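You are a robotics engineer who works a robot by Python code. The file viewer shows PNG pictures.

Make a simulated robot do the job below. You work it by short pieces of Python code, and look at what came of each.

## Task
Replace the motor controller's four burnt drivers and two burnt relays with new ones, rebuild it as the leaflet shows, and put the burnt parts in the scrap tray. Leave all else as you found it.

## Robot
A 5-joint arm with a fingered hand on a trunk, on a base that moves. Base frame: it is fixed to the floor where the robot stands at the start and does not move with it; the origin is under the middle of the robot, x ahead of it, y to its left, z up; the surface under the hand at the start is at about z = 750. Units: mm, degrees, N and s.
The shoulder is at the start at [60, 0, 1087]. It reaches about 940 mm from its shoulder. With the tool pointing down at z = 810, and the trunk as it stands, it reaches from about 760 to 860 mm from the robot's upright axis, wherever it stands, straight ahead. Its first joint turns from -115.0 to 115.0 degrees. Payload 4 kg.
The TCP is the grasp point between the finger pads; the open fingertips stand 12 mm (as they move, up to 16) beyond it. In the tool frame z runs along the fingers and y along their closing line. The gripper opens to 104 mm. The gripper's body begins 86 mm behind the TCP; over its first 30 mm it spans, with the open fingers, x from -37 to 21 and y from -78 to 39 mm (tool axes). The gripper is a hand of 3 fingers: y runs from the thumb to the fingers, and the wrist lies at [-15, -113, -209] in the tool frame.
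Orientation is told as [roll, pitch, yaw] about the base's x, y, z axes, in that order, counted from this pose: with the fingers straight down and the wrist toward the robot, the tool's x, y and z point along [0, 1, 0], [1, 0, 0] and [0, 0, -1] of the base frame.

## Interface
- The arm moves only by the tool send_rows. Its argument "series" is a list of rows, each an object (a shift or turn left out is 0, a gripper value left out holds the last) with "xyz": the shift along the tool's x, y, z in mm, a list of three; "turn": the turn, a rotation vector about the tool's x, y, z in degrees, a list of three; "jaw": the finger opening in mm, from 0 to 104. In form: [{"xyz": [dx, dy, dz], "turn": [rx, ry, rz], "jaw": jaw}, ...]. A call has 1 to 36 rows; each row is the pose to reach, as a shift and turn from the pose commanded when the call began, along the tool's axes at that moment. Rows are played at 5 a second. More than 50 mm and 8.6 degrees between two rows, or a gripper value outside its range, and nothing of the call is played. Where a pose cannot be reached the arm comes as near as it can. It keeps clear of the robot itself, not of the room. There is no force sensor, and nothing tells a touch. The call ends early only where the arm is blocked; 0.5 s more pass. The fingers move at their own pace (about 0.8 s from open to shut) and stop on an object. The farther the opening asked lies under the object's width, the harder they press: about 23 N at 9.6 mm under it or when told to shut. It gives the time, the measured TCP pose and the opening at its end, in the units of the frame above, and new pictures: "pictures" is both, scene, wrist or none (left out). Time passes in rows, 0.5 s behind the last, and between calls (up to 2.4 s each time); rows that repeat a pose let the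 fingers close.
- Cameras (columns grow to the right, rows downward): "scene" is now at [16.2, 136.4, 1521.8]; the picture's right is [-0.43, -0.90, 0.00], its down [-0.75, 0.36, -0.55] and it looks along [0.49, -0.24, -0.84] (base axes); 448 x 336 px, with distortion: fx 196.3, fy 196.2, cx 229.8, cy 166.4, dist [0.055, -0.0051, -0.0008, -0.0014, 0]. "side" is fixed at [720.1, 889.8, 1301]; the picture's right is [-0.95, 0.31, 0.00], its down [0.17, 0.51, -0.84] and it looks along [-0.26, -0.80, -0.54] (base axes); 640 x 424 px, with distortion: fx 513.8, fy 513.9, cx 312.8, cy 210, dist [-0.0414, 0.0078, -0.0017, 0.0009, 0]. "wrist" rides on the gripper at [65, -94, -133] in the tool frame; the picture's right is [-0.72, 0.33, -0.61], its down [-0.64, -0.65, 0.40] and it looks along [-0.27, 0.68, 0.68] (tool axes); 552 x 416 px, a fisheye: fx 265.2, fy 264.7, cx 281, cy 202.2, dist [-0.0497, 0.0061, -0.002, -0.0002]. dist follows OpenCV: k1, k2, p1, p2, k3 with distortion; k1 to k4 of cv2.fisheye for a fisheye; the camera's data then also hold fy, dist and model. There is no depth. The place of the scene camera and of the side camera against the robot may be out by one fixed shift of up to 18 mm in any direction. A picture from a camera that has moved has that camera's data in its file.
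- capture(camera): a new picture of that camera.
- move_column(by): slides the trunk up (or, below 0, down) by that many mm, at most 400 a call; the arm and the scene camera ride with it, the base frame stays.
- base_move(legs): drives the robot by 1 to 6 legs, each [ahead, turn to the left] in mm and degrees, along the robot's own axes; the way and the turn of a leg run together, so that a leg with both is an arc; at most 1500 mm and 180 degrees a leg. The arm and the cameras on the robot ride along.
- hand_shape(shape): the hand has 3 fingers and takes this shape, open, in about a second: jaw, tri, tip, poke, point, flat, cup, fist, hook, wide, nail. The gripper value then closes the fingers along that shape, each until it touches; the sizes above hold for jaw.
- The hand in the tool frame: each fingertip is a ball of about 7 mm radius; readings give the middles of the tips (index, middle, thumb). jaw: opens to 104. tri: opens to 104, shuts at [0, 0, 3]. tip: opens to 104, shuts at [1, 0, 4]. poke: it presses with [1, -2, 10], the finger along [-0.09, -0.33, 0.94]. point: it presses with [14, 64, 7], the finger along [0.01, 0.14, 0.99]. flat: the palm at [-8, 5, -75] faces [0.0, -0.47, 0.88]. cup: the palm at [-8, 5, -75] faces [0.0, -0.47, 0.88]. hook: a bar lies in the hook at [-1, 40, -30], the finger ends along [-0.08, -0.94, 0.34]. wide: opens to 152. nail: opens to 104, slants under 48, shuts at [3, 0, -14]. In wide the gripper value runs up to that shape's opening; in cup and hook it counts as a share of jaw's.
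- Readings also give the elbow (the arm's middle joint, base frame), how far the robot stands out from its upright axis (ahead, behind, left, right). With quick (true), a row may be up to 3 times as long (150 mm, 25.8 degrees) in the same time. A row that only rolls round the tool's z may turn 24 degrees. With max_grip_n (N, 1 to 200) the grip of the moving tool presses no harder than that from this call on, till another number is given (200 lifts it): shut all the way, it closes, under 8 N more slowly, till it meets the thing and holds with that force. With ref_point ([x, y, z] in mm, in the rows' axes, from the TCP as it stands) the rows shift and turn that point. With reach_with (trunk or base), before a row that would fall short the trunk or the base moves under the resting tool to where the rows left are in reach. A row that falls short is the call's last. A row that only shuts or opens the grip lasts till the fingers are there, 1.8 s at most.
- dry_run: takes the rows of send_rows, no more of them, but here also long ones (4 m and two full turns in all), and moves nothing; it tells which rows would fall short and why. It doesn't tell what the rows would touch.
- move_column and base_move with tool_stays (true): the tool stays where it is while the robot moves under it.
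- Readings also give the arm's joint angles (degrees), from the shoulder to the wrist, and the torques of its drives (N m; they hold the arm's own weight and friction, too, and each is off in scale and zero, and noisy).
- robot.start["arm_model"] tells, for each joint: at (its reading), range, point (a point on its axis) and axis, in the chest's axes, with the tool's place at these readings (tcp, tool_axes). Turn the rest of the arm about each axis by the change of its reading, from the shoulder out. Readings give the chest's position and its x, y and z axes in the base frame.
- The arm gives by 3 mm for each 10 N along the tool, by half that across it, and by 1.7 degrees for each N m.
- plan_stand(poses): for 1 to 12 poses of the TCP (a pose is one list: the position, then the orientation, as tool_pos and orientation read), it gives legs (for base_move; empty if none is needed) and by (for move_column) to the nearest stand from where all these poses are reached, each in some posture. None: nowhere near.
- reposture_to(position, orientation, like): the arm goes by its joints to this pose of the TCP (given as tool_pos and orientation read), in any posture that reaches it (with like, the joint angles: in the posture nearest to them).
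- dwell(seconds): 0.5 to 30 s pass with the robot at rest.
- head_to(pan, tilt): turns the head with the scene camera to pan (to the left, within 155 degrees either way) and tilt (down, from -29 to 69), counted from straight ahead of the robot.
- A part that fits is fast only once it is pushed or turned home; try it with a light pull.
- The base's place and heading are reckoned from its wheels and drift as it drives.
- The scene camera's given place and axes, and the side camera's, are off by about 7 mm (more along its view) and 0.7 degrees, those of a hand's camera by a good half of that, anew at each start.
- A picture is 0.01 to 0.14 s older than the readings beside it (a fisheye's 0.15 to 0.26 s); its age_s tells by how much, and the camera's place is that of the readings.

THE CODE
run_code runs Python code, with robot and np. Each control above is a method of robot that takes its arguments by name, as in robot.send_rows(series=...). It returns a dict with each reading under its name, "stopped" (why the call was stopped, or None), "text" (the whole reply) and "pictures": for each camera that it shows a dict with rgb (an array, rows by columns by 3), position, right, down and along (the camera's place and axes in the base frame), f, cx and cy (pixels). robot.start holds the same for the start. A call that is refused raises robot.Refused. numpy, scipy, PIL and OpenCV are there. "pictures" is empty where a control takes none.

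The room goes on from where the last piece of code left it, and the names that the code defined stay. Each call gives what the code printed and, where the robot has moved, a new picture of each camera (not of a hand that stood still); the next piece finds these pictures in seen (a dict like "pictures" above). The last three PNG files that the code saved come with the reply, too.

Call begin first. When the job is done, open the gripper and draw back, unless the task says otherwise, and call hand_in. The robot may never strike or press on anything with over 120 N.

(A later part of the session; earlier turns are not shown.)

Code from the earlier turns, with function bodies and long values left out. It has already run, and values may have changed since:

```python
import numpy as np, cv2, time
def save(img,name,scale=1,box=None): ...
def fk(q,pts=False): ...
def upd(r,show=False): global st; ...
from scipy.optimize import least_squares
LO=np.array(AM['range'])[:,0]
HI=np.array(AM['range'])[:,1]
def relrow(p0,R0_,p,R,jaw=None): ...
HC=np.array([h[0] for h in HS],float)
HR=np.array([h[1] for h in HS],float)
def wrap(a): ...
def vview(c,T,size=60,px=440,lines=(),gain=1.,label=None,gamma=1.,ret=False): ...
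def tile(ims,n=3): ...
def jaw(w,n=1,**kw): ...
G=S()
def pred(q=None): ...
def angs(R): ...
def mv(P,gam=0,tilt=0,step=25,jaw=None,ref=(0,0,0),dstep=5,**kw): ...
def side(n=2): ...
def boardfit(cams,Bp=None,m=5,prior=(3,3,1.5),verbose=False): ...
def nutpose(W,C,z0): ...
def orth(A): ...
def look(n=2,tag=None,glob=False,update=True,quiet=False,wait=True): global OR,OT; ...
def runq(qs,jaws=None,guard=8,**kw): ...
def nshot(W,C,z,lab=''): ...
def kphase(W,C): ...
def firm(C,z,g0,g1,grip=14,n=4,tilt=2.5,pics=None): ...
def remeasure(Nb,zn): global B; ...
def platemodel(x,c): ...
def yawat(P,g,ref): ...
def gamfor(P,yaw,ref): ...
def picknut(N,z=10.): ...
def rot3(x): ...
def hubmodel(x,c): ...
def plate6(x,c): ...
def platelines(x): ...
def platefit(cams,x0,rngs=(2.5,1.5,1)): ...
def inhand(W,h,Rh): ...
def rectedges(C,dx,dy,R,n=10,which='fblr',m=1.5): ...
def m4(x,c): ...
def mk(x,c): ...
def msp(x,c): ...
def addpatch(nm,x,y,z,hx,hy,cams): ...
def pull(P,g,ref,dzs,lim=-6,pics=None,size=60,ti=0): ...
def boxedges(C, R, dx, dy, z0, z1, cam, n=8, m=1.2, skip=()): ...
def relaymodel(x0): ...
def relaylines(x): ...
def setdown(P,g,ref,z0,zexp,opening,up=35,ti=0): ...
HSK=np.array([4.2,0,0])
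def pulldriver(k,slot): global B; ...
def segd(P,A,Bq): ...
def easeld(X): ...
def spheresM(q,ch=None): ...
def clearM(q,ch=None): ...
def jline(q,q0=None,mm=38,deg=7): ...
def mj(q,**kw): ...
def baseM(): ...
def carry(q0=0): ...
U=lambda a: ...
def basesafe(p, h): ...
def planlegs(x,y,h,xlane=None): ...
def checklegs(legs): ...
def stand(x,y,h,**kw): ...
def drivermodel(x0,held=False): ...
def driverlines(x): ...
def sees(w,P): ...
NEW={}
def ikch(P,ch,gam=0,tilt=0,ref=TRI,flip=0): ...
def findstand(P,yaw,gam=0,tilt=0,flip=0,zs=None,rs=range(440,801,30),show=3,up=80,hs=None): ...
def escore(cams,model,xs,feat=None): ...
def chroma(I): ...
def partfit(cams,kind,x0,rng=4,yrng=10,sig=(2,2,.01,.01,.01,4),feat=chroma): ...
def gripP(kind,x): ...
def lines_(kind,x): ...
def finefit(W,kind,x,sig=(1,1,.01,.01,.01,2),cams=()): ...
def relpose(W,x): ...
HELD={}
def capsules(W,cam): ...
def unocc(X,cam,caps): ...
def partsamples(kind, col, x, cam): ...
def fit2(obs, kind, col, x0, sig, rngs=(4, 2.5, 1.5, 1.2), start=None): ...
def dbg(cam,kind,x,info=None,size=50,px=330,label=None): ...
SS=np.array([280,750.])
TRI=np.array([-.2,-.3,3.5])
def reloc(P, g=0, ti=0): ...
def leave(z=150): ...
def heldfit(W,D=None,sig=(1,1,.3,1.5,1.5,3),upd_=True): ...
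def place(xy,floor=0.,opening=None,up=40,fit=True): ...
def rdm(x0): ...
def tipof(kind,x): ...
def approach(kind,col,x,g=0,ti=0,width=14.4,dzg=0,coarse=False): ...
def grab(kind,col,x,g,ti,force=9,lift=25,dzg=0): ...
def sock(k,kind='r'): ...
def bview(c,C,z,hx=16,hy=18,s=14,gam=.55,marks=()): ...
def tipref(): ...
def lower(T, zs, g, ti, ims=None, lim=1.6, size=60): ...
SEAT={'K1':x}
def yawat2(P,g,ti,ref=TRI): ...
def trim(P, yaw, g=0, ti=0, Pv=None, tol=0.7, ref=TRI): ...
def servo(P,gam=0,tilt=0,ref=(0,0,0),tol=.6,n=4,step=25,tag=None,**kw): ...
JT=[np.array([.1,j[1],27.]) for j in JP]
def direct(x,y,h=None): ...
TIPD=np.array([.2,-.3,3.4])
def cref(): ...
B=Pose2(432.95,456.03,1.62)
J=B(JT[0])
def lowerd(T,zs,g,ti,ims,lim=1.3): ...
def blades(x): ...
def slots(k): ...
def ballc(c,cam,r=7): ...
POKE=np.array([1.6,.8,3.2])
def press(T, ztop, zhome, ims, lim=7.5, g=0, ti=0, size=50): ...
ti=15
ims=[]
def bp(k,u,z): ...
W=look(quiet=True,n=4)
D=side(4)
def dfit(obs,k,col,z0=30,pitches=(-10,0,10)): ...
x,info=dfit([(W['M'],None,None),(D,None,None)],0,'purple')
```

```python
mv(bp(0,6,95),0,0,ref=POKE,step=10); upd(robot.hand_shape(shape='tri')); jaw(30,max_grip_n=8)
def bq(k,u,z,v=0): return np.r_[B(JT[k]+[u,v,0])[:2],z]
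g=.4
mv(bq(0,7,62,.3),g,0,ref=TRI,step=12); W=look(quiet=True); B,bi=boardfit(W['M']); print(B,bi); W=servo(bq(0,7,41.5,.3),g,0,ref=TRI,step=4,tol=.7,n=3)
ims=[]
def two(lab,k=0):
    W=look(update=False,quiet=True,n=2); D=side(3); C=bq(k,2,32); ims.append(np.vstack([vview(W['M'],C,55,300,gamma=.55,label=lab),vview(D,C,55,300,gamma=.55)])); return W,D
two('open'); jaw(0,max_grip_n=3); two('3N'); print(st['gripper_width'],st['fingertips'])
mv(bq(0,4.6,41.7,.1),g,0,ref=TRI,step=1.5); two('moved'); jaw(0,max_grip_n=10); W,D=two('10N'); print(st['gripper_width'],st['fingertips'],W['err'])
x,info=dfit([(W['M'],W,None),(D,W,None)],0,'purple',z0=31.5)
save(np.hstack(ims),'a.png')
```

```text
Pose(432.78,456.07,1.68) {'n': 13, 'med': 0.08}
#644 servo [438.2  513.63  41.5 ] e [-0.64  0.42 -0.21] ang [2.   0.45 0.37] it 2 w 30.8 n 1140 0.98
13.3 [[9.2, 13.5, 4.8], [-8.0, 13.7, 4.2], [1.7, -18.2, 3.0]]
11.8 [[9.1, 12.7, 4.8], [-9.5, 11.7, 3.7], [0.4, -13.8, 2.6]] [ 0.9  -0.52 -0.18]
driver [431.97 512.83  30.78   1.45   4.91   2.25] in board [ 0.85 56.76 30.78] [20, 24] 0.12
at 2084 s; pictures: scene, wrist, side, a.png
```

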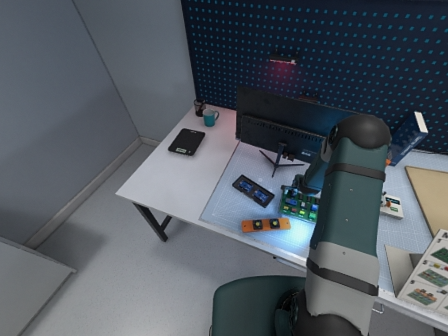

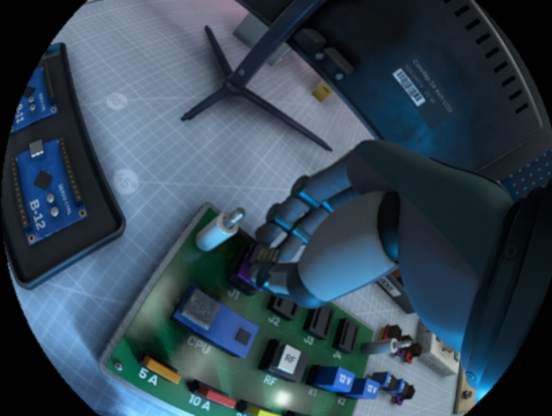

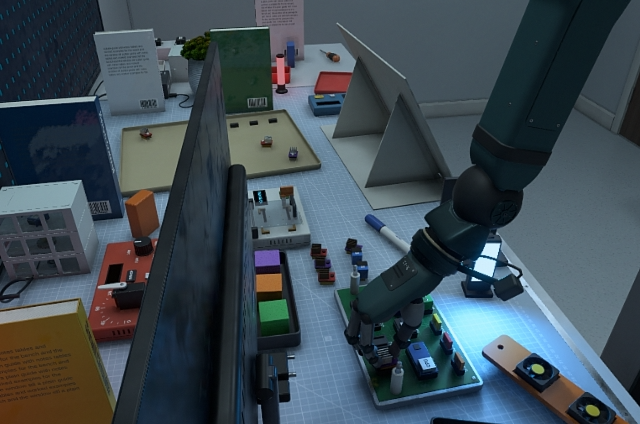

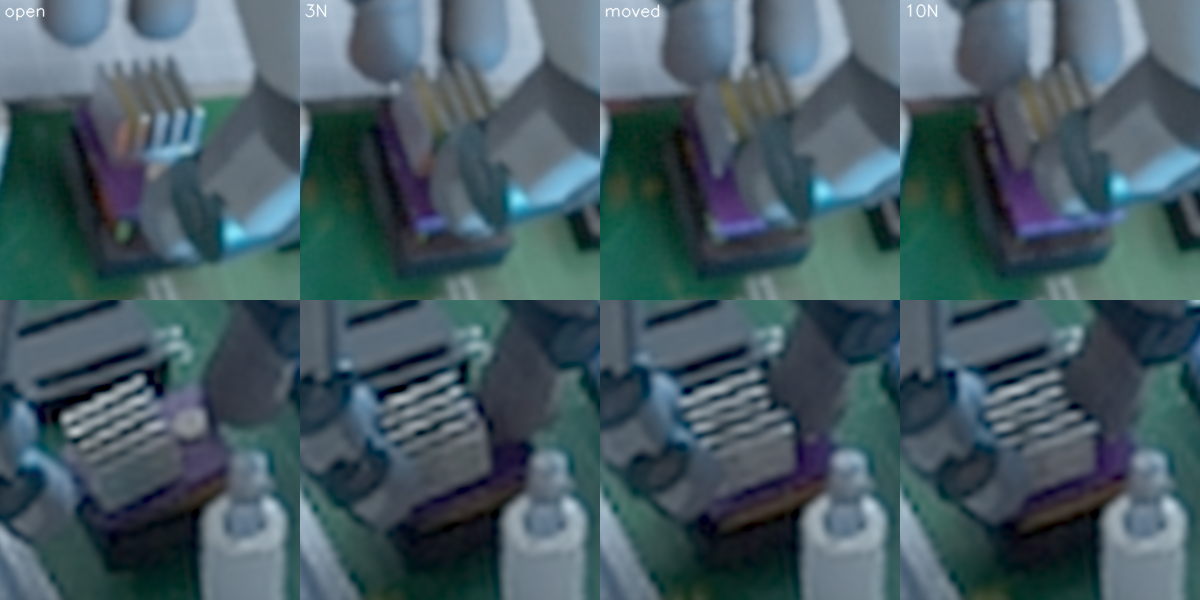

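```python
def pushd(k,col,u,v,z0,g=0,ti=0,lim=7,zend=28,x=None):
    z=z0
    while z>zend:
        P=bq(k,u,z,v); mv(P,g,ti,ref=TRI,step=1.5); W,D=two('%.1f'%z,k); a=W['p']+W['R']@TRI
        x0=np.r_[B(JT[k])[:2],a[2]-10,0,0,B.a] if x is None else x
        x,info=fit2([(W['M'],W,None),(D,W,None)],'d',col,np.r_[B(JT[k])[:2],x0[2]-.5,0,0,B.a],[1,1,2.5,3,6,1.5],rngs=(4,3,2,1.3))
        print('cmd %.1f'%z,'e',(a-P).round(2),'ball %.1f'%a[2],'part',np.r_[B.inv(x[:3])-[0,JT[k][1],0],x[3:]].round(1),info['n'],st['gripper_width'],np.array(st['fingertips'])[:,0],*boardfit(W['M']))
        if a[2]-z>lim or st['gripper_width']<5: break
        z-=1.5
    return x
mv(bq(0,3.5,41.5,.3),g,0,ref=TRI,step=1.5); jaw(0,max_grip_n=18); ims=[]
x=pushd(0,'purple',3.5,.3,39.5,g)
save(tile(ims,4),'a.png')
```

```text
cmd 39.5 e [ 1.62 -0.61  1.39] ball 40.9 part [ 0.7 -0.1 30.8  1.   4.2  2.1] [23, 21] 11.1 [ 7.5 -8.6  0.2] Pose(432.81,456.04,1.64) {'n': 12, 'med': 0.05}
cmd 38.0 e [ 1.47 -0.61  2.73] ball 40.7 part [ 0.7 -0.4 30.3  1.2  5.2  2.6] [24, 24] 11.1 [ 7.5 -8.6  0.2] Pose(432.78,456.05,1.64) {'n': 11, 'med': 0.04}
cmd 36.5 e [ 1.43 -0.59  4.03] ball 40.5 part [ 0.6 -0.5 29.7  1.9  7.5  2.6] [25, 19] 11.1 [ 7.5 -8.6  0.2] Pose(432.79,456.06,1.64) {'n': 11, 'med': 0.05}
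cmd 35.0 e [ 1.49 -0.18  4.86] ball 39.9 part [ 0.5 -0.1 29.7  1.   6.3  2.3] [21, 21] 11.2 [ 7.5 -8.6  0.2] Pose(432.81,456.00,1.64) {'n': 11, 'med': 0.06}
cmd 33.5 e [ 1.44 -0.37  3.78] ball 37.3 part [-0.   0.2 27.6  0.2  8.5  2.1] [29, 16] 11.2 [ 7.5 -8.6  0.2] Pose(432.81,456.04,1.64) {'n': 11, 'med': 0.06}
cmd 32.0 e [ 1.31 -0.46  4.82] ball 36.8 part [-0.  -0.  26.9  0.6  8.3  2.3] [27, 15] 10.9 [ 7.5 -8.6  0.2] Pose(432.80,456.04,1.66) {'n': 11, 'med': 0.06}
cmd 30.5 e [ 1.22 -0.61  5.89] ball 36.4 part [ 0.3 -0.7 25.5  0.9  9.3  2.2] [25, 15] 10.9 [ 7.2 -8.6  0.2] Pose(432.79,456.01,1.67) {'n': 11, 'med': 0.07}
cmd 29.0 e [ 1.33 -0.59  7.26] ball 36.3 part [ 0.1 -0.3 26.2  0.5  7.2  2.5] [26, 18] 10.7 [ 7.2 -8.1  0. ] Pose(432.77,455.99,1.65) {'n': 11, 'med': 0.05}
at 2094 s; pictures: scene, wrist, side, a.png
```

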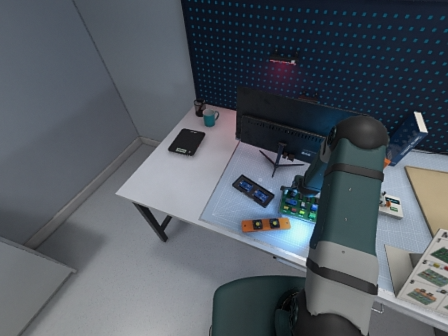

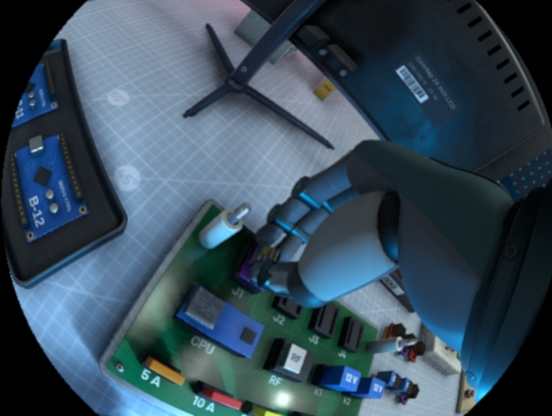

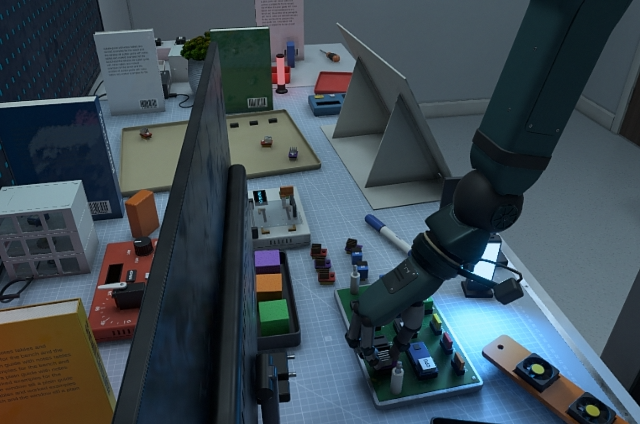

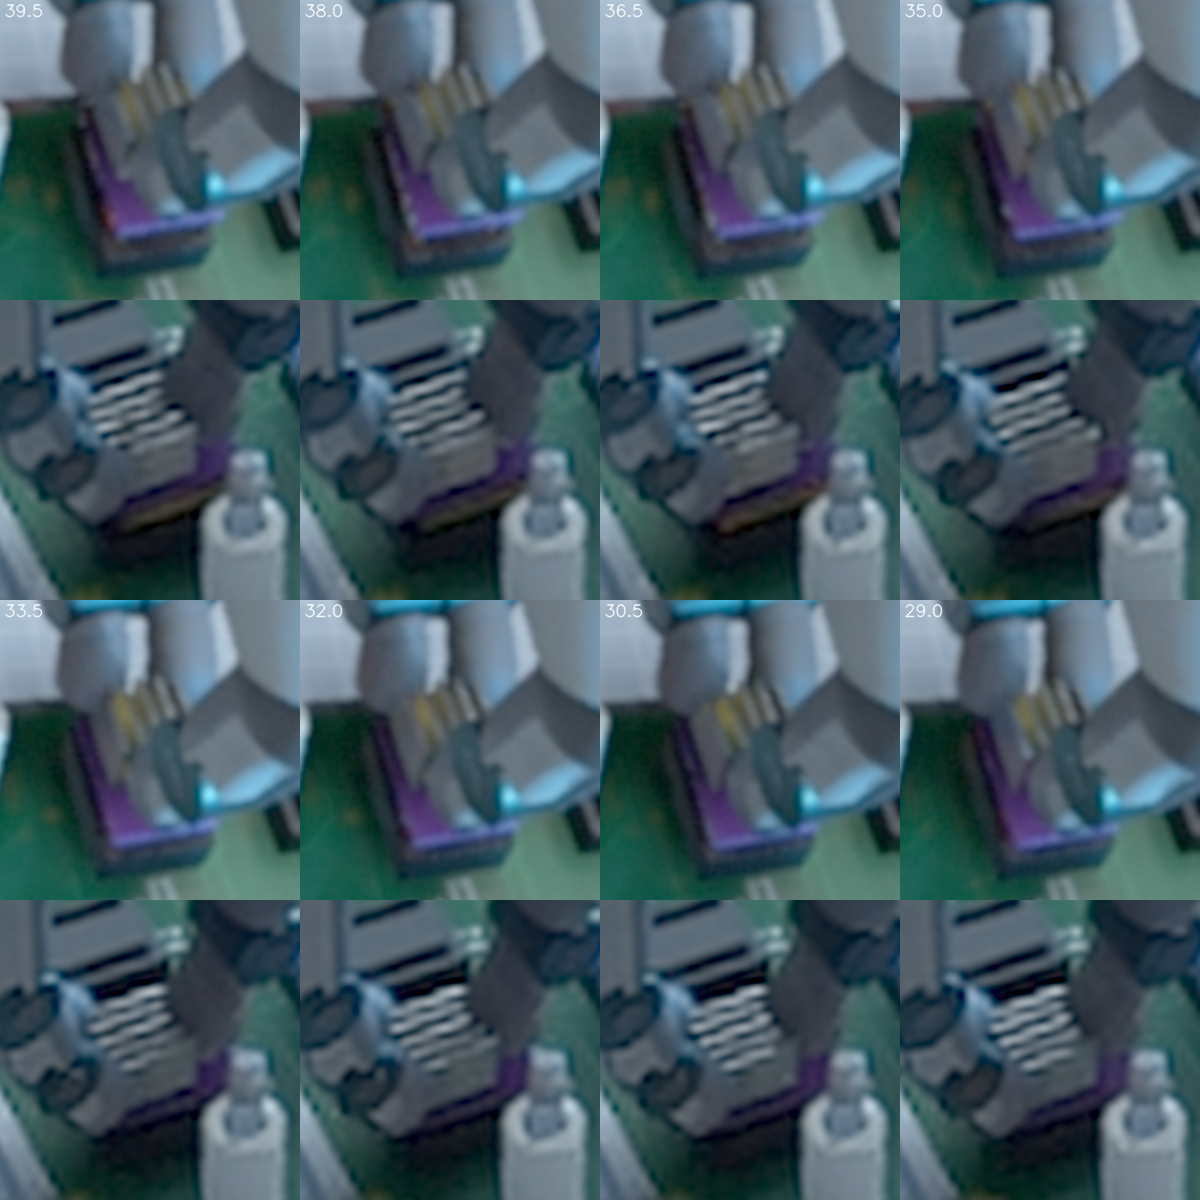

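```python
def release(k,col,u,v,g=0,ti=0,z=36.):
    mv(bq(k,u,z,v),g,ti,ref=TRI,step=3); jaw(24,max_grip_n=5); mv(bq(k,u+.7,52,v),g,ti,ref=TRI,step=5); mv(bq(k,u,78,v),g,ti,ref=TRI,step=12)
    W=look(quiet=True,n=5); D=side(5); x,info=dfit([(W['M'],W,None),(D,W,None)],k,col,z0=27,pitches=(0,6)); print(boardfit(W['M']))
    save(tile([dbg(W['M'],'d',x,info,px=400),dbg(D,'d',x,info,px=400),vview(W['M'],x[:3],50,400,gamma=.55),vview(D,x[:3],50,400,gamma=.55)],2),'b.png'); SEAT['J%d'%(k+1)]=x; return x
x=release(0,'purple',3.8,.3,g)
```

```text
driver [431.35 513.18  27.36  -0.34   1.31   3.35] in board [ 0.24 57.13 27.36] [50, 47] 0.2
(Pose(432.80,456.07,1.63), {'n': 14, 'med': 0.07})
at 2098 s; pictures: scene, wrist, side, b.png
```

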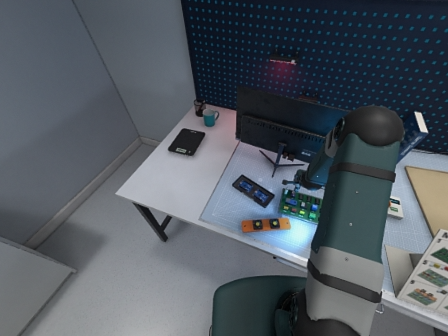

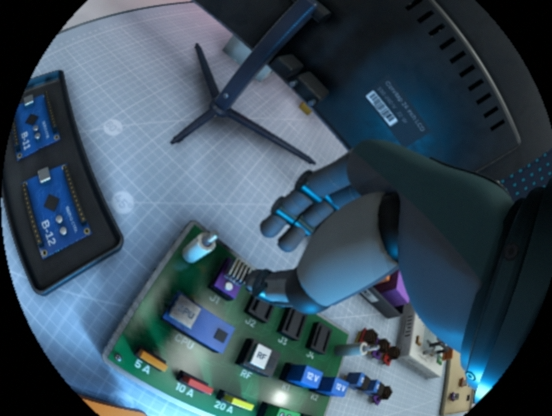

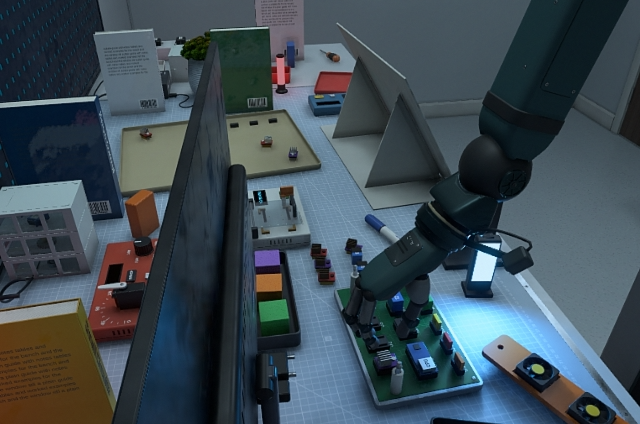

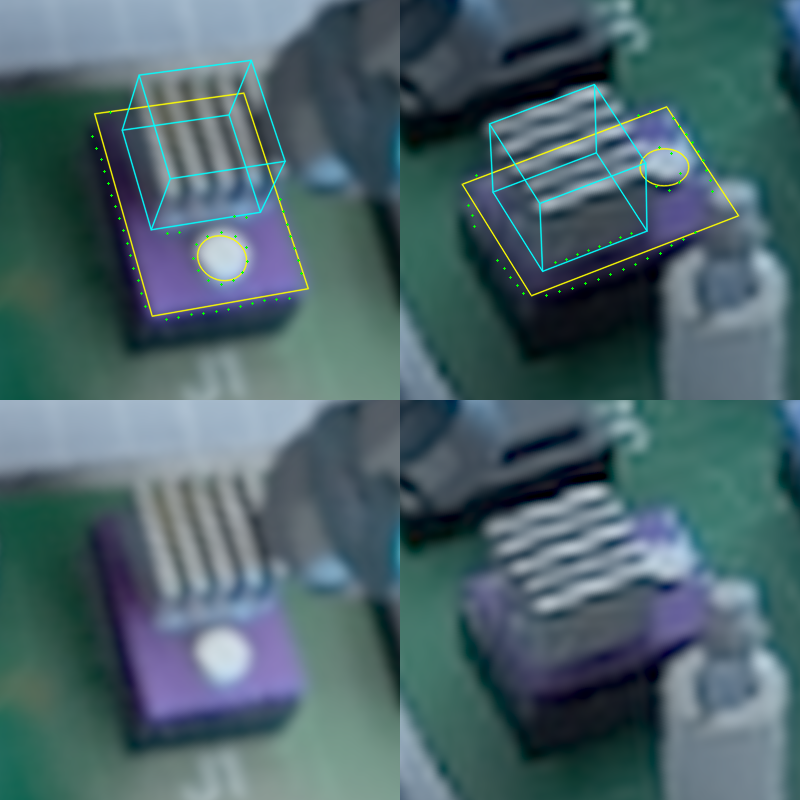

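```python
xP=NEW['P1'].copy(); xP[2]=13.6; P=gripP('d',xP)
print(HC.shape, np.c_[HC,HR].round(0).tolist())
for yaw in (-15,-22,-30):
    for ti in (0,-4,-8,-12):
        print('yaw',yaw,'tilt',ti); findstand(P,yaw,tilt=ti,rs=range(400,641,40),hs=[0],show=1,up=60)
```

```text
(11, 3) [[0.0, 0.0, 0.0, 16.0], [0.0, 20.0, -30.0, 28.0], [0.0, -25.0, -35.0, 24.0], [-3.0, 10.0, -65.0, 34.0], [-3.0, -35.0, -75.0, 30.0], [-8.0, -25.0, -105.0, 42.0], [-15.0, -55.0, -130.0, 42.0], [-15.0, -80.0, -165.0, 42.0], [-15.0, -113.0, -209.0, 44.0], [63.0, -95.0, -132.0, 26.0], [25.0, -88.0, -150.0, 22.0]]
yaw -15 tilt 0
   400 424 [  5.7 -38.1   0. ] (-7, 'easel', 8) 101 [  2.  54.   0. 133.   0. -44.  -0.] -12.9
yaw -15 tilt -4
   400 424 [  5.7 -38.1   0. ] (9, 'easel', 8) 101 [  2.  53.   0. 132.   0. -37.  -0.] -12.9
yaw -15 tilt -8
   400 424 [  5.7 -38.1   0. ] (25, 'easel', 8) 101 [  2.  52.   0. 130.   0. -30.  -0.] -12.9
yaw -15 tilt -12
   400 424 [  5.7 -38.1   0. ] (40, 'easel', 8) 101 [  2.  51.   0. 127.   0. -23.  -0.] -12.9
yaw -22 tilt 0
   400 424 [19.5  8.7  0. ] (-3, 'easel', 8) 89 [  2.  54.   0. 133.   0. -44.  -0.] -19.9
yaw -22 tilt -4
   400 424 [19.5  8.7  0. ] (12, 'easel', 8) 89 [  2.  53.   0. 132.   0. -37.  -0.] -19.9
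yaw -22 tilt -8
   400 424 [19.5  8.7  0. ] (27, 'easel', 8) 89 [  2.  52.   0. 130.   0. -30.  -0.] -19.9
yaw -22 tilt -12
   400 424 [19.5  8.7  0. ] (42, 'easel', 8) 89 [  2.  51.   0. 127.   0. -23.  -0.] -19.9
yaw -30 tilt 0
   400 424 [42.1 59.8  0. ] (3, 'easel', 8) 70 [  2.  54.   0. 133.   0. -44.  -0.] -27.9
yaw -30 tilt -4
   400 424 [42.1 59.8  0. ] (17, 'easel', 8) 70 [  2.  53.   0. 132.   0. -37.  -0.] -27.9
yaw -30 tilt -8
   400 424 [42.1 59.8  0. ] (30, 'easel', 8) 70 [  2.  52.   0. 130.   0. -30.  -0.] -27.9
yaw -30 tilt -12
   400 424 [42.1 59.8  0. ] (44, 'easel', 8) 70 [  2.  51.   0. 127.   0. -23.  -0.] -27.9
at 2098 s; pictures: none, as the robot has not moved
```

```python
print(LO,HI)
ch=(np.array([-100.,-130,424.]),np.eye(3))
for fl in (175,170,-170,160,-160):
    for q5 in (20,):
        q=np.array([5,60,0,100,0,q5,fl]); 
        def res(v):
            q=np.array([v[0],v[1],0,v[2],0,v[3],fl]); p,R=fk(q); p=ch[0]+p; return np.r_[p+R@TIPD-[507,-198,24],300*R[2,1]]
        s=least_squares(res,[5,60,100,20]); q=np.array([s.x[0],s.x[1],0,s.x[2],0,s.x[3],fl]); print(q.round(1),np.abs(s.fun).max().round(2),angs(fk(q)[1]),clearM(q,ch))
```

```text
[-112.  -18.    0.    2.    0. -115. -172.] [112. 155.   0. 147.   0. 115. 172.]
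[  5.8  90.3   0.   30.2   0.   96.6 175. ] 0.0 [178.15  -3.01  -0.  ] (56, 'easel', 12)
[  6.2  90.6   0.   29.7   0.   97.2 170. ] 0.0 [-178.23   -6.05   -0.  ] (54, 'easel', 12)
[   4.8   93.8    0.    23.6    0.   100.  -170. ] 0.0 [167.19   6.06  -0.  ] (37, 'easel', 30)
[  6.9  93.7   0.   23.6   0.  101.4 160. ] 0.0 [-171.08  -12.35   -0.  ] (37, 'easel', 30)
[   4.2   99.8    0.    12.3    0.   106.1 -160. ] 3.25 [159.91  12.21  -0.52] (3, 'easel', 30)
at 2098 s; pictures: none, as the robot has not moved
```

```python
def flipq(P,ch,fl,ti=0,ref=TIPD):
    c,C=ch; d=C.T@(np.array(P)-c)-[60,0,0]
    def res(v):
        q=np.array([v[0],v[1],0,v[2],0,v[3],fl]); p,R=fk(q); p=c+C@p; R=C@R; return np.r_[p+R@ref-P,300*(R[2,1]-np.sin(np.radians(ti)))]
    s=least_squares(res,[-np.degrees(np.arctan2(d[1],d[0])),70,70,75],bounds=(LO[[0,1,3,5]]+1,HI[[0,1,3,5]]-1)); q=np.array([s.x[0],s.x[1],0,s.x[2],0,s.x[3],fl]); return q,np.abs(s.fun).max(),angs(C@fk(q)[1])
for nm,yaw in (('R1',170.3),('P1',165)):
    xx=NEW[nm].copy(); xx[2]=13.6; P=gripP('d',xx); print(nm,P)
    for fl in (168,-168):
        for r in (400,440,480,520):
            az=yaw-180
            for it in range(3):
                sh=P[:2]-r*U(az); ch=(np.r_[sh-[60,0],424],np.eye(3)); q,e,a=flipq(P,ch,fl); az+=wrap(yaw-a[0])
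            print(fl,r,ch[0][:2].round(),q.round(),round(e,2),a,clearM(q,ch),basesafe(ch[0][:2],0))
```

```text
R1 [ 506.79 -197.73   23.8 ]
168 400 [ 72. -59.] [ 19.  64.   0.  89.   0.  64. 168.] 0.0 [170.3   -7.29   0.  ] (102, 'green', 9) 46
168 440 [ 34. -46.] [ 19.  68.   0.  79.   0.  71. 168.] 0.0 [170.3   -7.29   0.  ] (102, 'green', 9) 77
168 480 [ -4. -33.] [ 19.  74.   0.  66.   0.  78. 168.] 0.0 [170.3   -7.29  -0.  ] (102, 'green', 9) 109
168 520 [-42. -19.] [ 19.  81.   0.  50.   0.  87. 168.] 0.0 [170.3   -7.29  -0.  ] (102, 'green', 9) 142
-168 400 [  48. -174.] [   0.   65.    0.   88.    0.   65. -168.] 0.0 [170.3    7.29   0.  ] (110, 'easel', 1) -4
-168 440 [   7. -174.] [   0.   70.    0.   77.    0.   71. -168.] 0.0 [170.3    7.29  -0.  ] (110, 'easel', 1) 6
-168 480 [ -33. -174.] [   0.   75.    0.   64.    0.   79. -168.] 0.0 [170.3    7.29  -0.  ] (110, 'easel', 1) 20
-168 520 [ -73. -174.] [   0.   83.    0.   47.    0.   88. -168.] 0.0 [170.3    7.29   0.  ] (100, 'easel', 13) 37
P1 [ 455.67 -127.28   23.8 ]
168 400 [35. 45.] [ 25.  64.   0.  89.   0.  64. 168.] 0.0 [165.    -7.29   0.  ] (63, 'easel', 1) 77
168 440 [-2. 62.] [ 25.  68.   0.  79.   0.  71. 168.] 0.0 [165.    -7.29   0.  ] (63, 'easel', 1) 107
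168 480 [-38.  79.] [ 25.  74.   0.  66.   0.  78. 168.] 0.0 [165.    -7.29  -0.  ] (63, 'easel', 1) 138
168 520 [-74.  95.] [ 25.  81.   0.  50.   0.  87. 168.] 0.0 [165.    -7.29  -0.  ] (63, 'easel', 1) 170
-168 400 [  0. -67.] [   5.   65.    0.   88.    0.   65. -168.] 0.0 [165.     7.29   0.  ] (65, 'easel', 1) 107
-168 440 [-40. -63.] [   5.   70.    0.   77.    0.   71. -168.] 0.0 [165.     7.29   0.  ] (65, 'easel', 1) 126
-168 480 [-79. -59.] [   5.   75.    0.   64.    0.   79. -168.] 0.0 [165.     7.29  -0.  ] (65, 'easel', 1) 143
-168 520 [-119.  -55.] [   5.   83.    0.   47.    0.   88. -168.] 0.0 [165.     7.29   0.  ] (65, 'easel', 1) 164
at 2098 s; pictures: none, as the robot has not moved
```

```python
def flippath(fl,s_end=None,ref=TIPD):
    q=G.q.copy(); p,R=pred(); P=p+R@ref; s0=q[1]+q[3]+q[5]; sf=lambda j:180.5-37.6*np.cos(np.radians(j)); d0=s0-sf(q[6]); n=int(abs(fl-q[6])/4.5)+1; qs=[]; j0=q[6]
    for i in range(1,n+1):
        j=j0+(fl-j0)*i/n; s=sf(j)+d0*(1-i/n)
        mk=lambda v:np.array([v[0],v[1],0,v[2],0,s-v[1]-v[2],j])
        def res(v): p,R=pred(mk(v)); return p+R@ref-P
        r=least_squares(res,q[[0,1,3]]); assert np.abs(r.fun).max()<.1; q=mk(r.x); assert (q>=LO-1e-6).all() and (q<=HI+1e-6).all(),q; qs.append(q)
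    return qs
leave(130); mv([380,500,160],0,0,ref=TRI); upd(robot.hand_shape(shape='tip')); jaw(26); carry()
stand(-40,-63,0); W=reloc([520,-100,190]); print(basesafe(baseM()[:2],baseM()[2]),clearM(G.q))
mv([490,-120,240],0,0,ref=TIPD); qs=flippath(-169); print(len(qs),min(clearM(q) for q in qs),qs[-1],angs(pred(qs[-1])[1]))
p0,Ra=fk(G.q); print(robot.dry_run(series=[relrow(p0,Ra,*fk(q),None) for q in qs[:36]])['text'])
```

```text
legs [[-67.9, 0.0], [0.0, -110.8], [491.6, 0.0], [0.0, 90.0], [175.0, 0.0]] (79, 'easel', 0) 126 [-40. -63.   0.]
global (np.float64(-0.2999999999999967), array([-2.1,  0.5]), [array([2.8, 1.3, 1.3, 1.3, 1.2], dtype=float32), array([3.2, 1.7, 1.7, 1.8, 1.6], dtype=float32)], np.float64(0.0158), 66654)
#658 tool [518.73 -98.16 192.55] ang [-6.35  0.23  0.08] err [ 0.02 -0.02  0.06] w 25.5 | n 1441 0.087 0.98 [ 0.03  0.9  -1.77  0.04 -0.08 -0.08]
base [-38.36 -59.53  -0.7 ]
128 (124, 'easel', 9)
38 (112, 'easel', 9) [   3.86   48.11    0.     77.03    0.     92.26 -169.  ] [166.67   6.61  -0.18]
every row is in reach
fingertips at the last pose, as now bent (base frame): [[409.0, -185.0, 990.0], [437.0, -179.0, 1040.0], [445.0, -205.0, 993.0]]
at 2125 s; pictures: scene, wrist, side
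```

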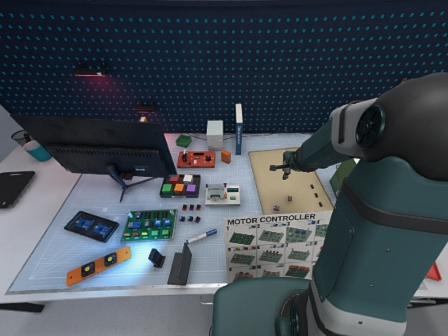

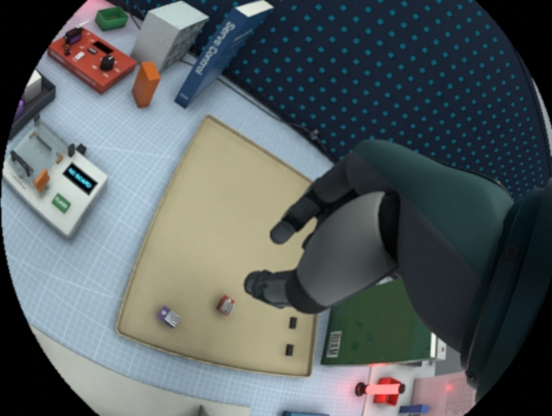

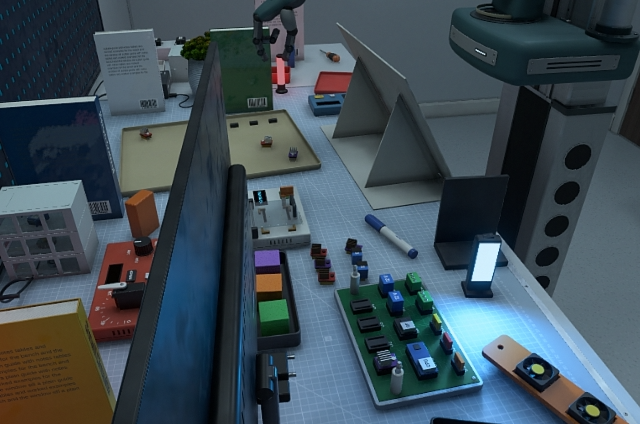

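```python
runq(qs[:19]); runq(qs[19:]); print(st['joint angles'],G.q); W=look()
gF=6.6; P=gripP('d',xP); mv(P+[0,0,110],gF,0,ref=TIPD); W=look(n=3); print(clearM(G.q),yawat2(P,gF,0,TIPD),xP[5]+270)
x,info=fit2([(W['M'],W,None)],'d','purple',xP,[2,2,.1,.01,.01,4]); print(x,info['n'],info['med'])
save(tile([dbg(W['M'],'d',x,info,size=60,px=500),vview(W['M'],xP[:3],200,500,gamma=.7)],2),'a.png')
```

```text
[4.0, 48.0, 0.0, 77.0, 0.0, 92.4, -169.0] [   3.86   48.11    0.     77.03    0.     92.26 -169.  ]
#659 tool [ 490.44 -119.48  245.28] ang [166.55   6.67  -0.09] err [ 0.61 -0.12  1.93] w 25.5 | n 902 0.112 0.96 [ 0.27  1.05  0.18 -0.01  0.01  0.02]
#660 tool [ 456.16 -125.84  135.62] ang [165.46   6.65   0.07] err [ 0.64  0.8  -1.53] w 25.5 | n 606 0.094 0.97 [ 0.25  1.11 -0.02 -0.01  0.08  0.05]
(86, 'easel', 1) 165.3932187354943 165.04612799690585
[ 456.45 -122.59   13.59    0.      0.   -103.43] [60] 0.2
at 2136 s; pictures: scene, wrist, side, a.png
```

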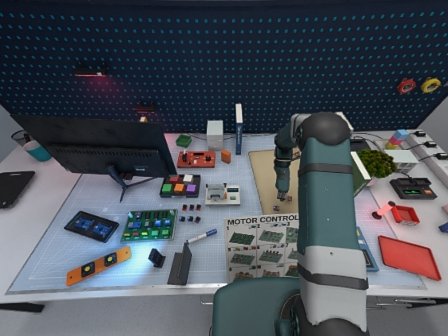

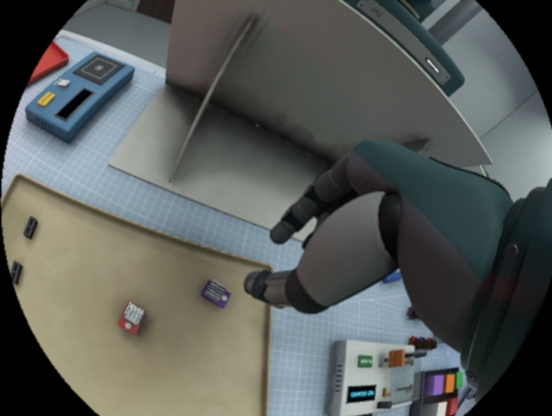

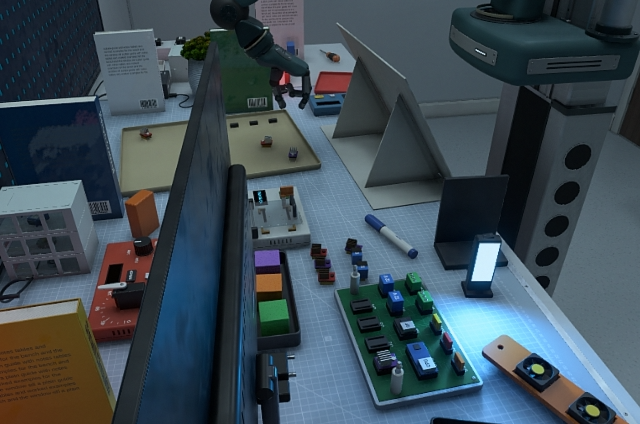

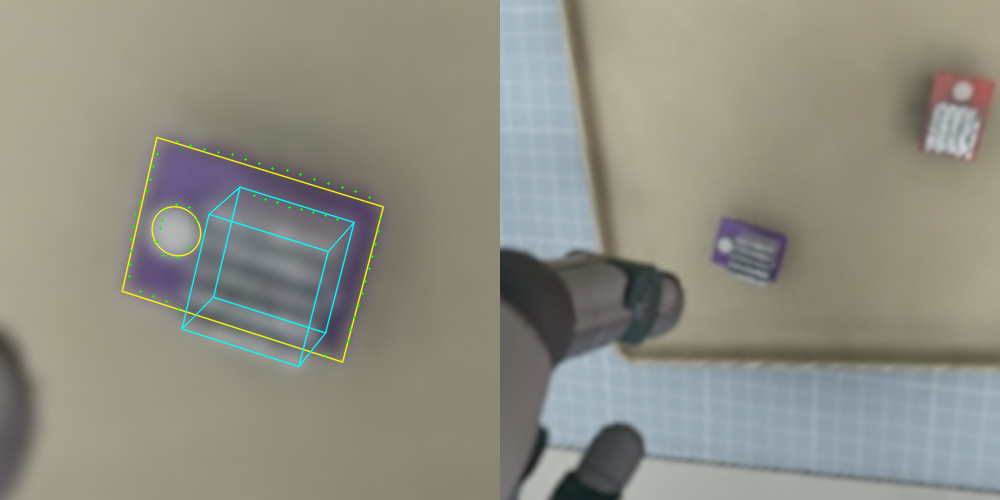

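```python
xP,ims=approach('d','purple',x,gF,0,width=14.4,dzg=-.5)
ims+=grab('d','purple',xP,gF,0,force=7,dzg=-.5)
save(tile(ims,2),'a.png'); print(st['fingertips'])
```

```text
part [ 456.18 -122.09   13.6     0.      0.   -103.79] [39, 24] 0.19 hand yaw 165.4099994247644 (70, 'easel', 1)
#664 servo [ 455.18 -126.17   36.3 ] e [-0.09 -0.4   0.84] ang [165.46   6.66   0.04] it 2 w 25.5 n 332 0.99
part [ 455.94 -121.89   13.6     0.      0.   -104.31] [18] 0.11
#669 servo [ 454.9  -125.96   23.3 ] e [-0.19  0.19 -0.58] ang [165.7    6.5   -0.18] it 4 w 25.5 n 322 0.99
tips [[20.2, -0.2, -0.5], [-3.0, -15.2, 48.7], [-20.8, -0.7, 0.4]] (64, 'easel', 1)
gripped [ 453.27 -120.52   13.6     1.04   -0.05 -103.4 ] d [-2.67  1.37  0.    1.04 -0.05  0.91] [14] 0.1 10.3 [[1.0, 12.8, 3.8], [-8.0, -2.2, -58.5], [-0.2, -12.3, 2.6]]
held [ 452.62 -120.21   38.59    0.73   -0.02 -103.62] d [ 0.24 -0.02 -0.02  0.16  0.11 -0.2 ] [14] 0.1
in hand [-5.6   2.06 11.92] yaw off 90.69283143886673 10.3
[[1.0, 12.8, 3.8], [-8.0, -2.2, -58.5], [-0.2, -12.3, 2.6]]
at 2151 s; pictures: scene, wrist, side, a.png
```

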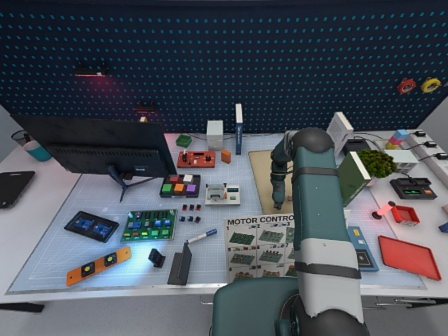

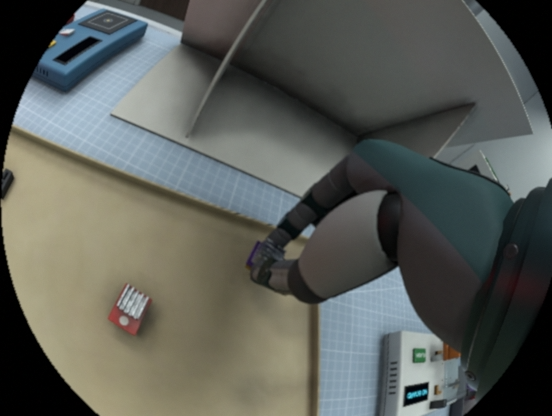

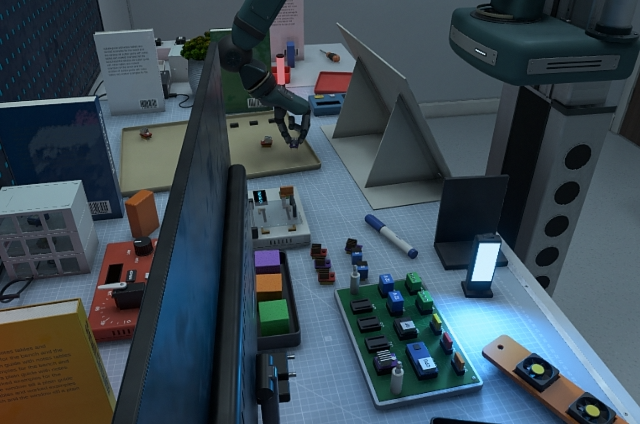

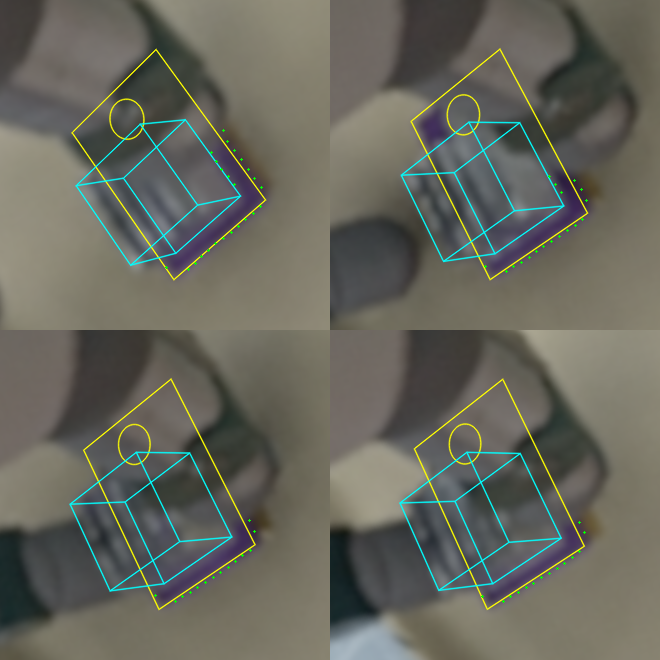

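```python
mv([460,-125,150],gF,0,ref=TIPD); mv([490,-120,240],gF,0,ref=TIPD)
qs=flippath(11); n=len(qs)//2; runq(qs[:n]); runq(qs[n:]); W=look(); x,info=heldfit(W,upd_=False); print(angs(W['R']),st['gripper_width'])
ims=[dbg(W['M'],'d',x,info)]
s=findstand([*SS,21],-38,gam=gF,rs=range(470,561,30),hs=[0]); print(s)
carry(); stand(-222,985,0); W=reloc([*SS,150],gF); print(yawat2([*SS,21],gF,0,TIPD),st['gripper_width'])
mv([*SS,55],gF,0,ref=TIPD,step=20); W=look(n=4); x,info=heldfit(W,upd_=False); ims.append(dbg(W['M'],'d',x,info)); ims.append(vview(W['M'],x[:3],50,330,gamma=.55))
save(tile(ims,3),'a.png')
```

```text
#672 tool [ 489.63 -121.36  243.69] ang [-18.71   6.49  -1.03] err [-0.54 -0.67  0.35] w 7.2 | n 1906 0.106 0.97 [-1.02 -0.18  0.16  0.02 -0.08 -0.02]
held [ 489.61 -125.37  231.13    2.47    0.33   70.25] d [-0.4   0.57 -0.05  0.41  0.25 -1.74] [14] 0.08
[-18.71   6.49  -1.03] 7.2
   470 424 [-200.   960.9    0. ] (237, 'monitor', 1) 115 [  3.  56.   0. 122.   0. -35.  11.] -26.7
   500 424 [-226.2  975.6    0. ] (237, 'monitor', 1) 124 [  3.  57.   0. 116.   0. -31.  11.] -26.8
   530 424 [-252.4  990.3    0. ] (237, 'monitor', 1) 134 [  2.  58.   0. 111.   0. -26.  11.] -27.0
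[-200.   960.9    0. ]
legs [[-176.7, 0.0], [0.0, -88.9], [-1042.4, 0.0], [0.0, 89.6]] (80, 'easel', 0) 114 [-222.  985.    0.]
global (np.float64(0.6000000000000041), array([2.9, 1.2]), [array([1.3, 0.9, 0.5, 0.6, 0.7], dtype=float32), array([2. , 0.7, 0.7, 0.8, 1.1], dtype=float32)], np.float64(0.0081), 111913)
#673 tool [275.89 741.34 156.13] ang [-38.17   6.21   0.34] err [ 0.02 -0.03  0.05] w 7.5 | n 1200 0.127 0.96 [-0.79 -0.2   0.14 -0.   -0.09 -0.01]
base [-223.03  970.72    0.89]
-37.74769858038808 7.5
#674 tool [282.11 752.71  59.33] ang [-37.64   6.8   -0.06] err [2.24 3.36 0.98] w 7.5 | n 861 0.11 0.99 [-0.33  0.47 -0.54  0.07 -0.01 -0.08]
held [281.13 748.31  46.83   1.05  -0.18  52.82] d [-0.07  0.13 -0.01 -0.05  0.04 -0.23] [7] 0.3
at 2186 s; pictures: scene, wrist, side, a.png
```

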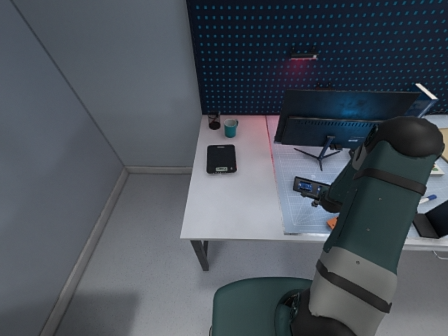

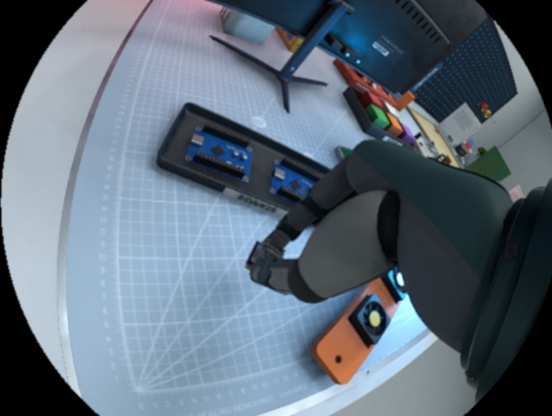

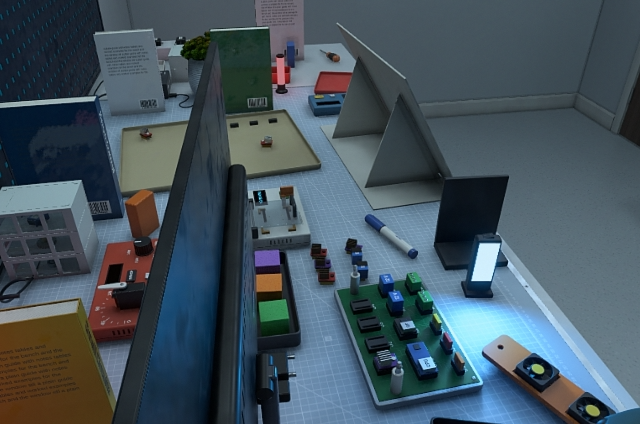

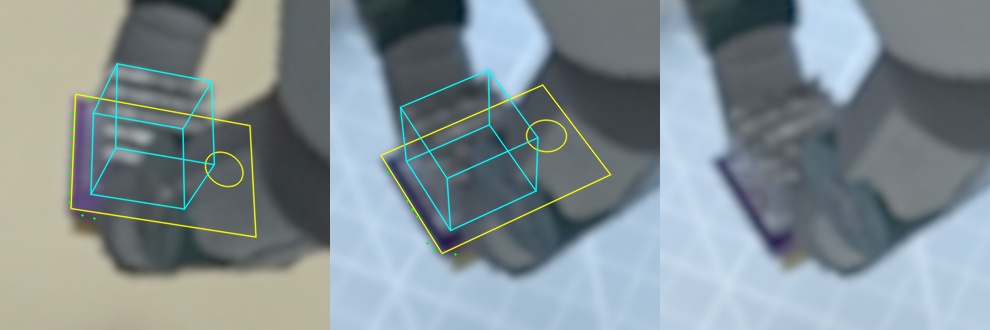

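```python
def setd(xy,g,ti,zexp,col,floor=0.,opening=26):
    ref=cref(); W=servo(np.array([*xy,zexp+7]),g,ti,ref=ref,step=7,tol=.8,n=2); x0=inhand(W,HELD['h'],HELD['R'])
    for z in zexp+np.array([2,.5,-.8,-2,-3]):
        mv([*xy,z],g,ti,ref=ref,step=1.5); W=look(update=False,quiet=True,n=1); za=(W['p']+W['R']@ref)[2]; print('  cmd %.1f at %.2f'%(z,za))
        if z<zexp+1 and za-z>1.1: break
    x0=inhand(W,HELD['h'],HELD['R']); x0[2:5]=floor+10.6,0,0
    jaw(opening,max_grip_n=4); mv([*xy,zexp+30],g,ti,ref=ref,step=6); W3=look(quiet=True,n=3); mv([*xy,zexp+60],g,ti,ref=ref,step=12); W4=look(quiet=True,n=3)
    x,info=partfit([W3['M'],W4['M']],'d',x0,rng=3,yrng=9)
    x,info=fit2([(w['M'],w,None) for w in (W3,W4)],'d',col,x,[2,2,.3,.01,.01,5]); print('placed',x,'d',x-x0,info['n'],info['med'])
    return x,[dbg(w['M'],'d',x,info,px=400) for w in (W3,W4)]
xP,ims=setd(SS,gF,0,20.,'purple'); save(tile(ims,2),'a.png')
print(findstand(gripP('d',xP),xP[5],rs=range(440,561,30),hs=[0]))
```

```text
#676 servo [280. 750.  27.] e [ 0.05 -0.66 -0.23] ang [-37.81   6.55  -0.02] it 2 w 10.6 n 710 0.99
  cmd 22.0 at 22.03
  cmd 20.5 at 20.24
  cmd 19.2 at 19.13
  cmd 18.0 at 17.71
  cmd 17.0 at 17.55
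placed [279.78 747.36  10.52  -0.    -0.    51.9 ] d [-0.32  2.32 -0.08 -0.   -0.   -1.03] [29, 46] 0.2
   440 425 [-37.3 395.5   0. ] (234, 'monitor', 3) 147 [  2.  55.   0. 126.   0. -38.  -0.] 53.8
   470 425 [-55.8 371.9   0. ] (234, 'monitor', 3) 156 [  2.  56.   0. 121.   0. -34.  -0.] 53.7
   500 425 [-74.4 348.2   0. ] (234, 'monitor', 3) 169 [  2.  57.   0. 116.   0. -29.  -0.] 53.6
[-37.3 395.5   0. ]
at 2200 s; pictures: scene, wrist, side, a.png
```

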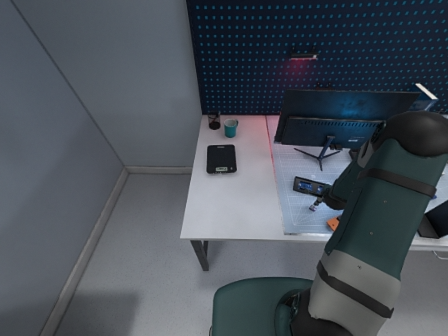

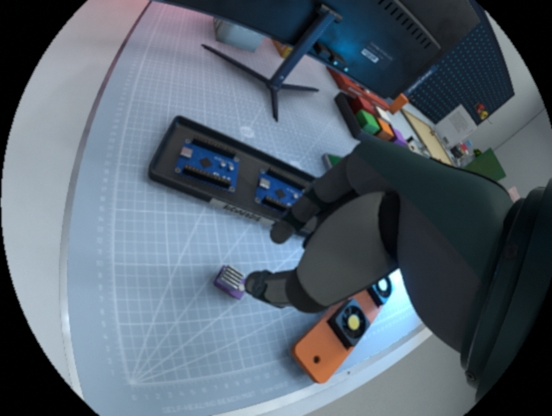

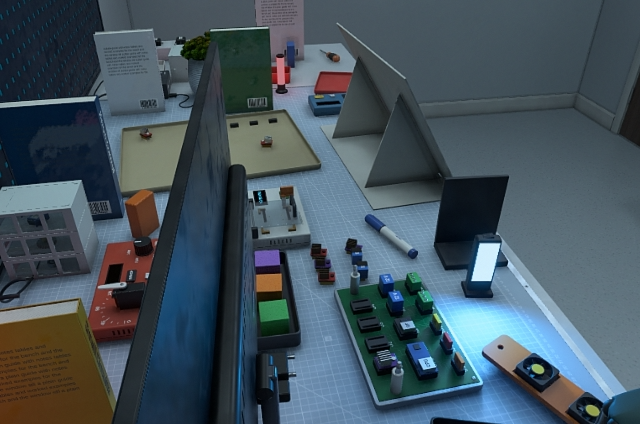

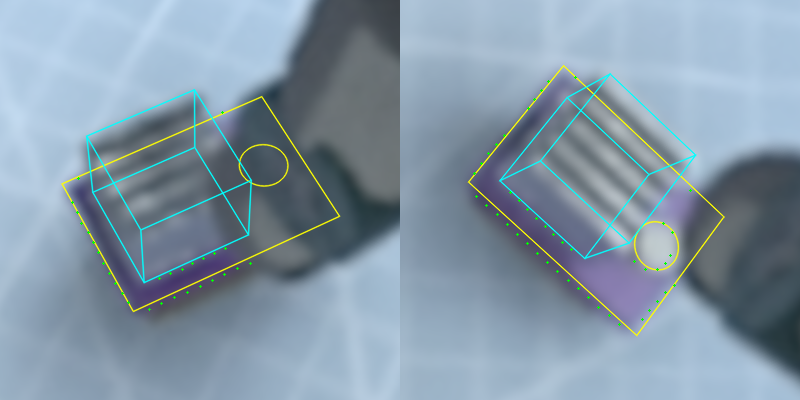

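```python
leave(150); mv([*SS,150],0,0,ref=TIPD); carry(); stand(-70,366,0); W=reloc([*SS,150]); print(yawat2(gripP('d',xP),0,0,TIPD),xP[5], 'J4',yawat2(B(JT[3]+HSK)+[0,0,10],0,0,TIPD))
```

```text
legs [[0.0, -90.1], [604.8, 0.0], [0.0, 89.2], [145.0, 0.0]] (118, 'easel', 1) 124 [-70. 366.  -0.]
global (np.float64(-0.19999999999999662), array([-4., -3.]), [array([1. , 0.7, 0.4, 0.3, 0.6], dtype=float32), array([1.7, 0.6, 0.6, 0.7, 0.8], dtype=float32)], np.float64(0.006), 112605)
#684 tool [283.02 753.79 157.66] ang [48.55 -0.05 -0.16] err [ 0.   -0.03 -0.03] w 25.5 | n 750 0.125 0.97 [ 0.01  0.2  -0.21 -0.07 -0.01  0.04]
base [-87.08 379.43   0.46]
48.26590175969423 51.89912832836491 J4 0.3829628944805165
at 2224 s; pictures: scene, wrist, side
```

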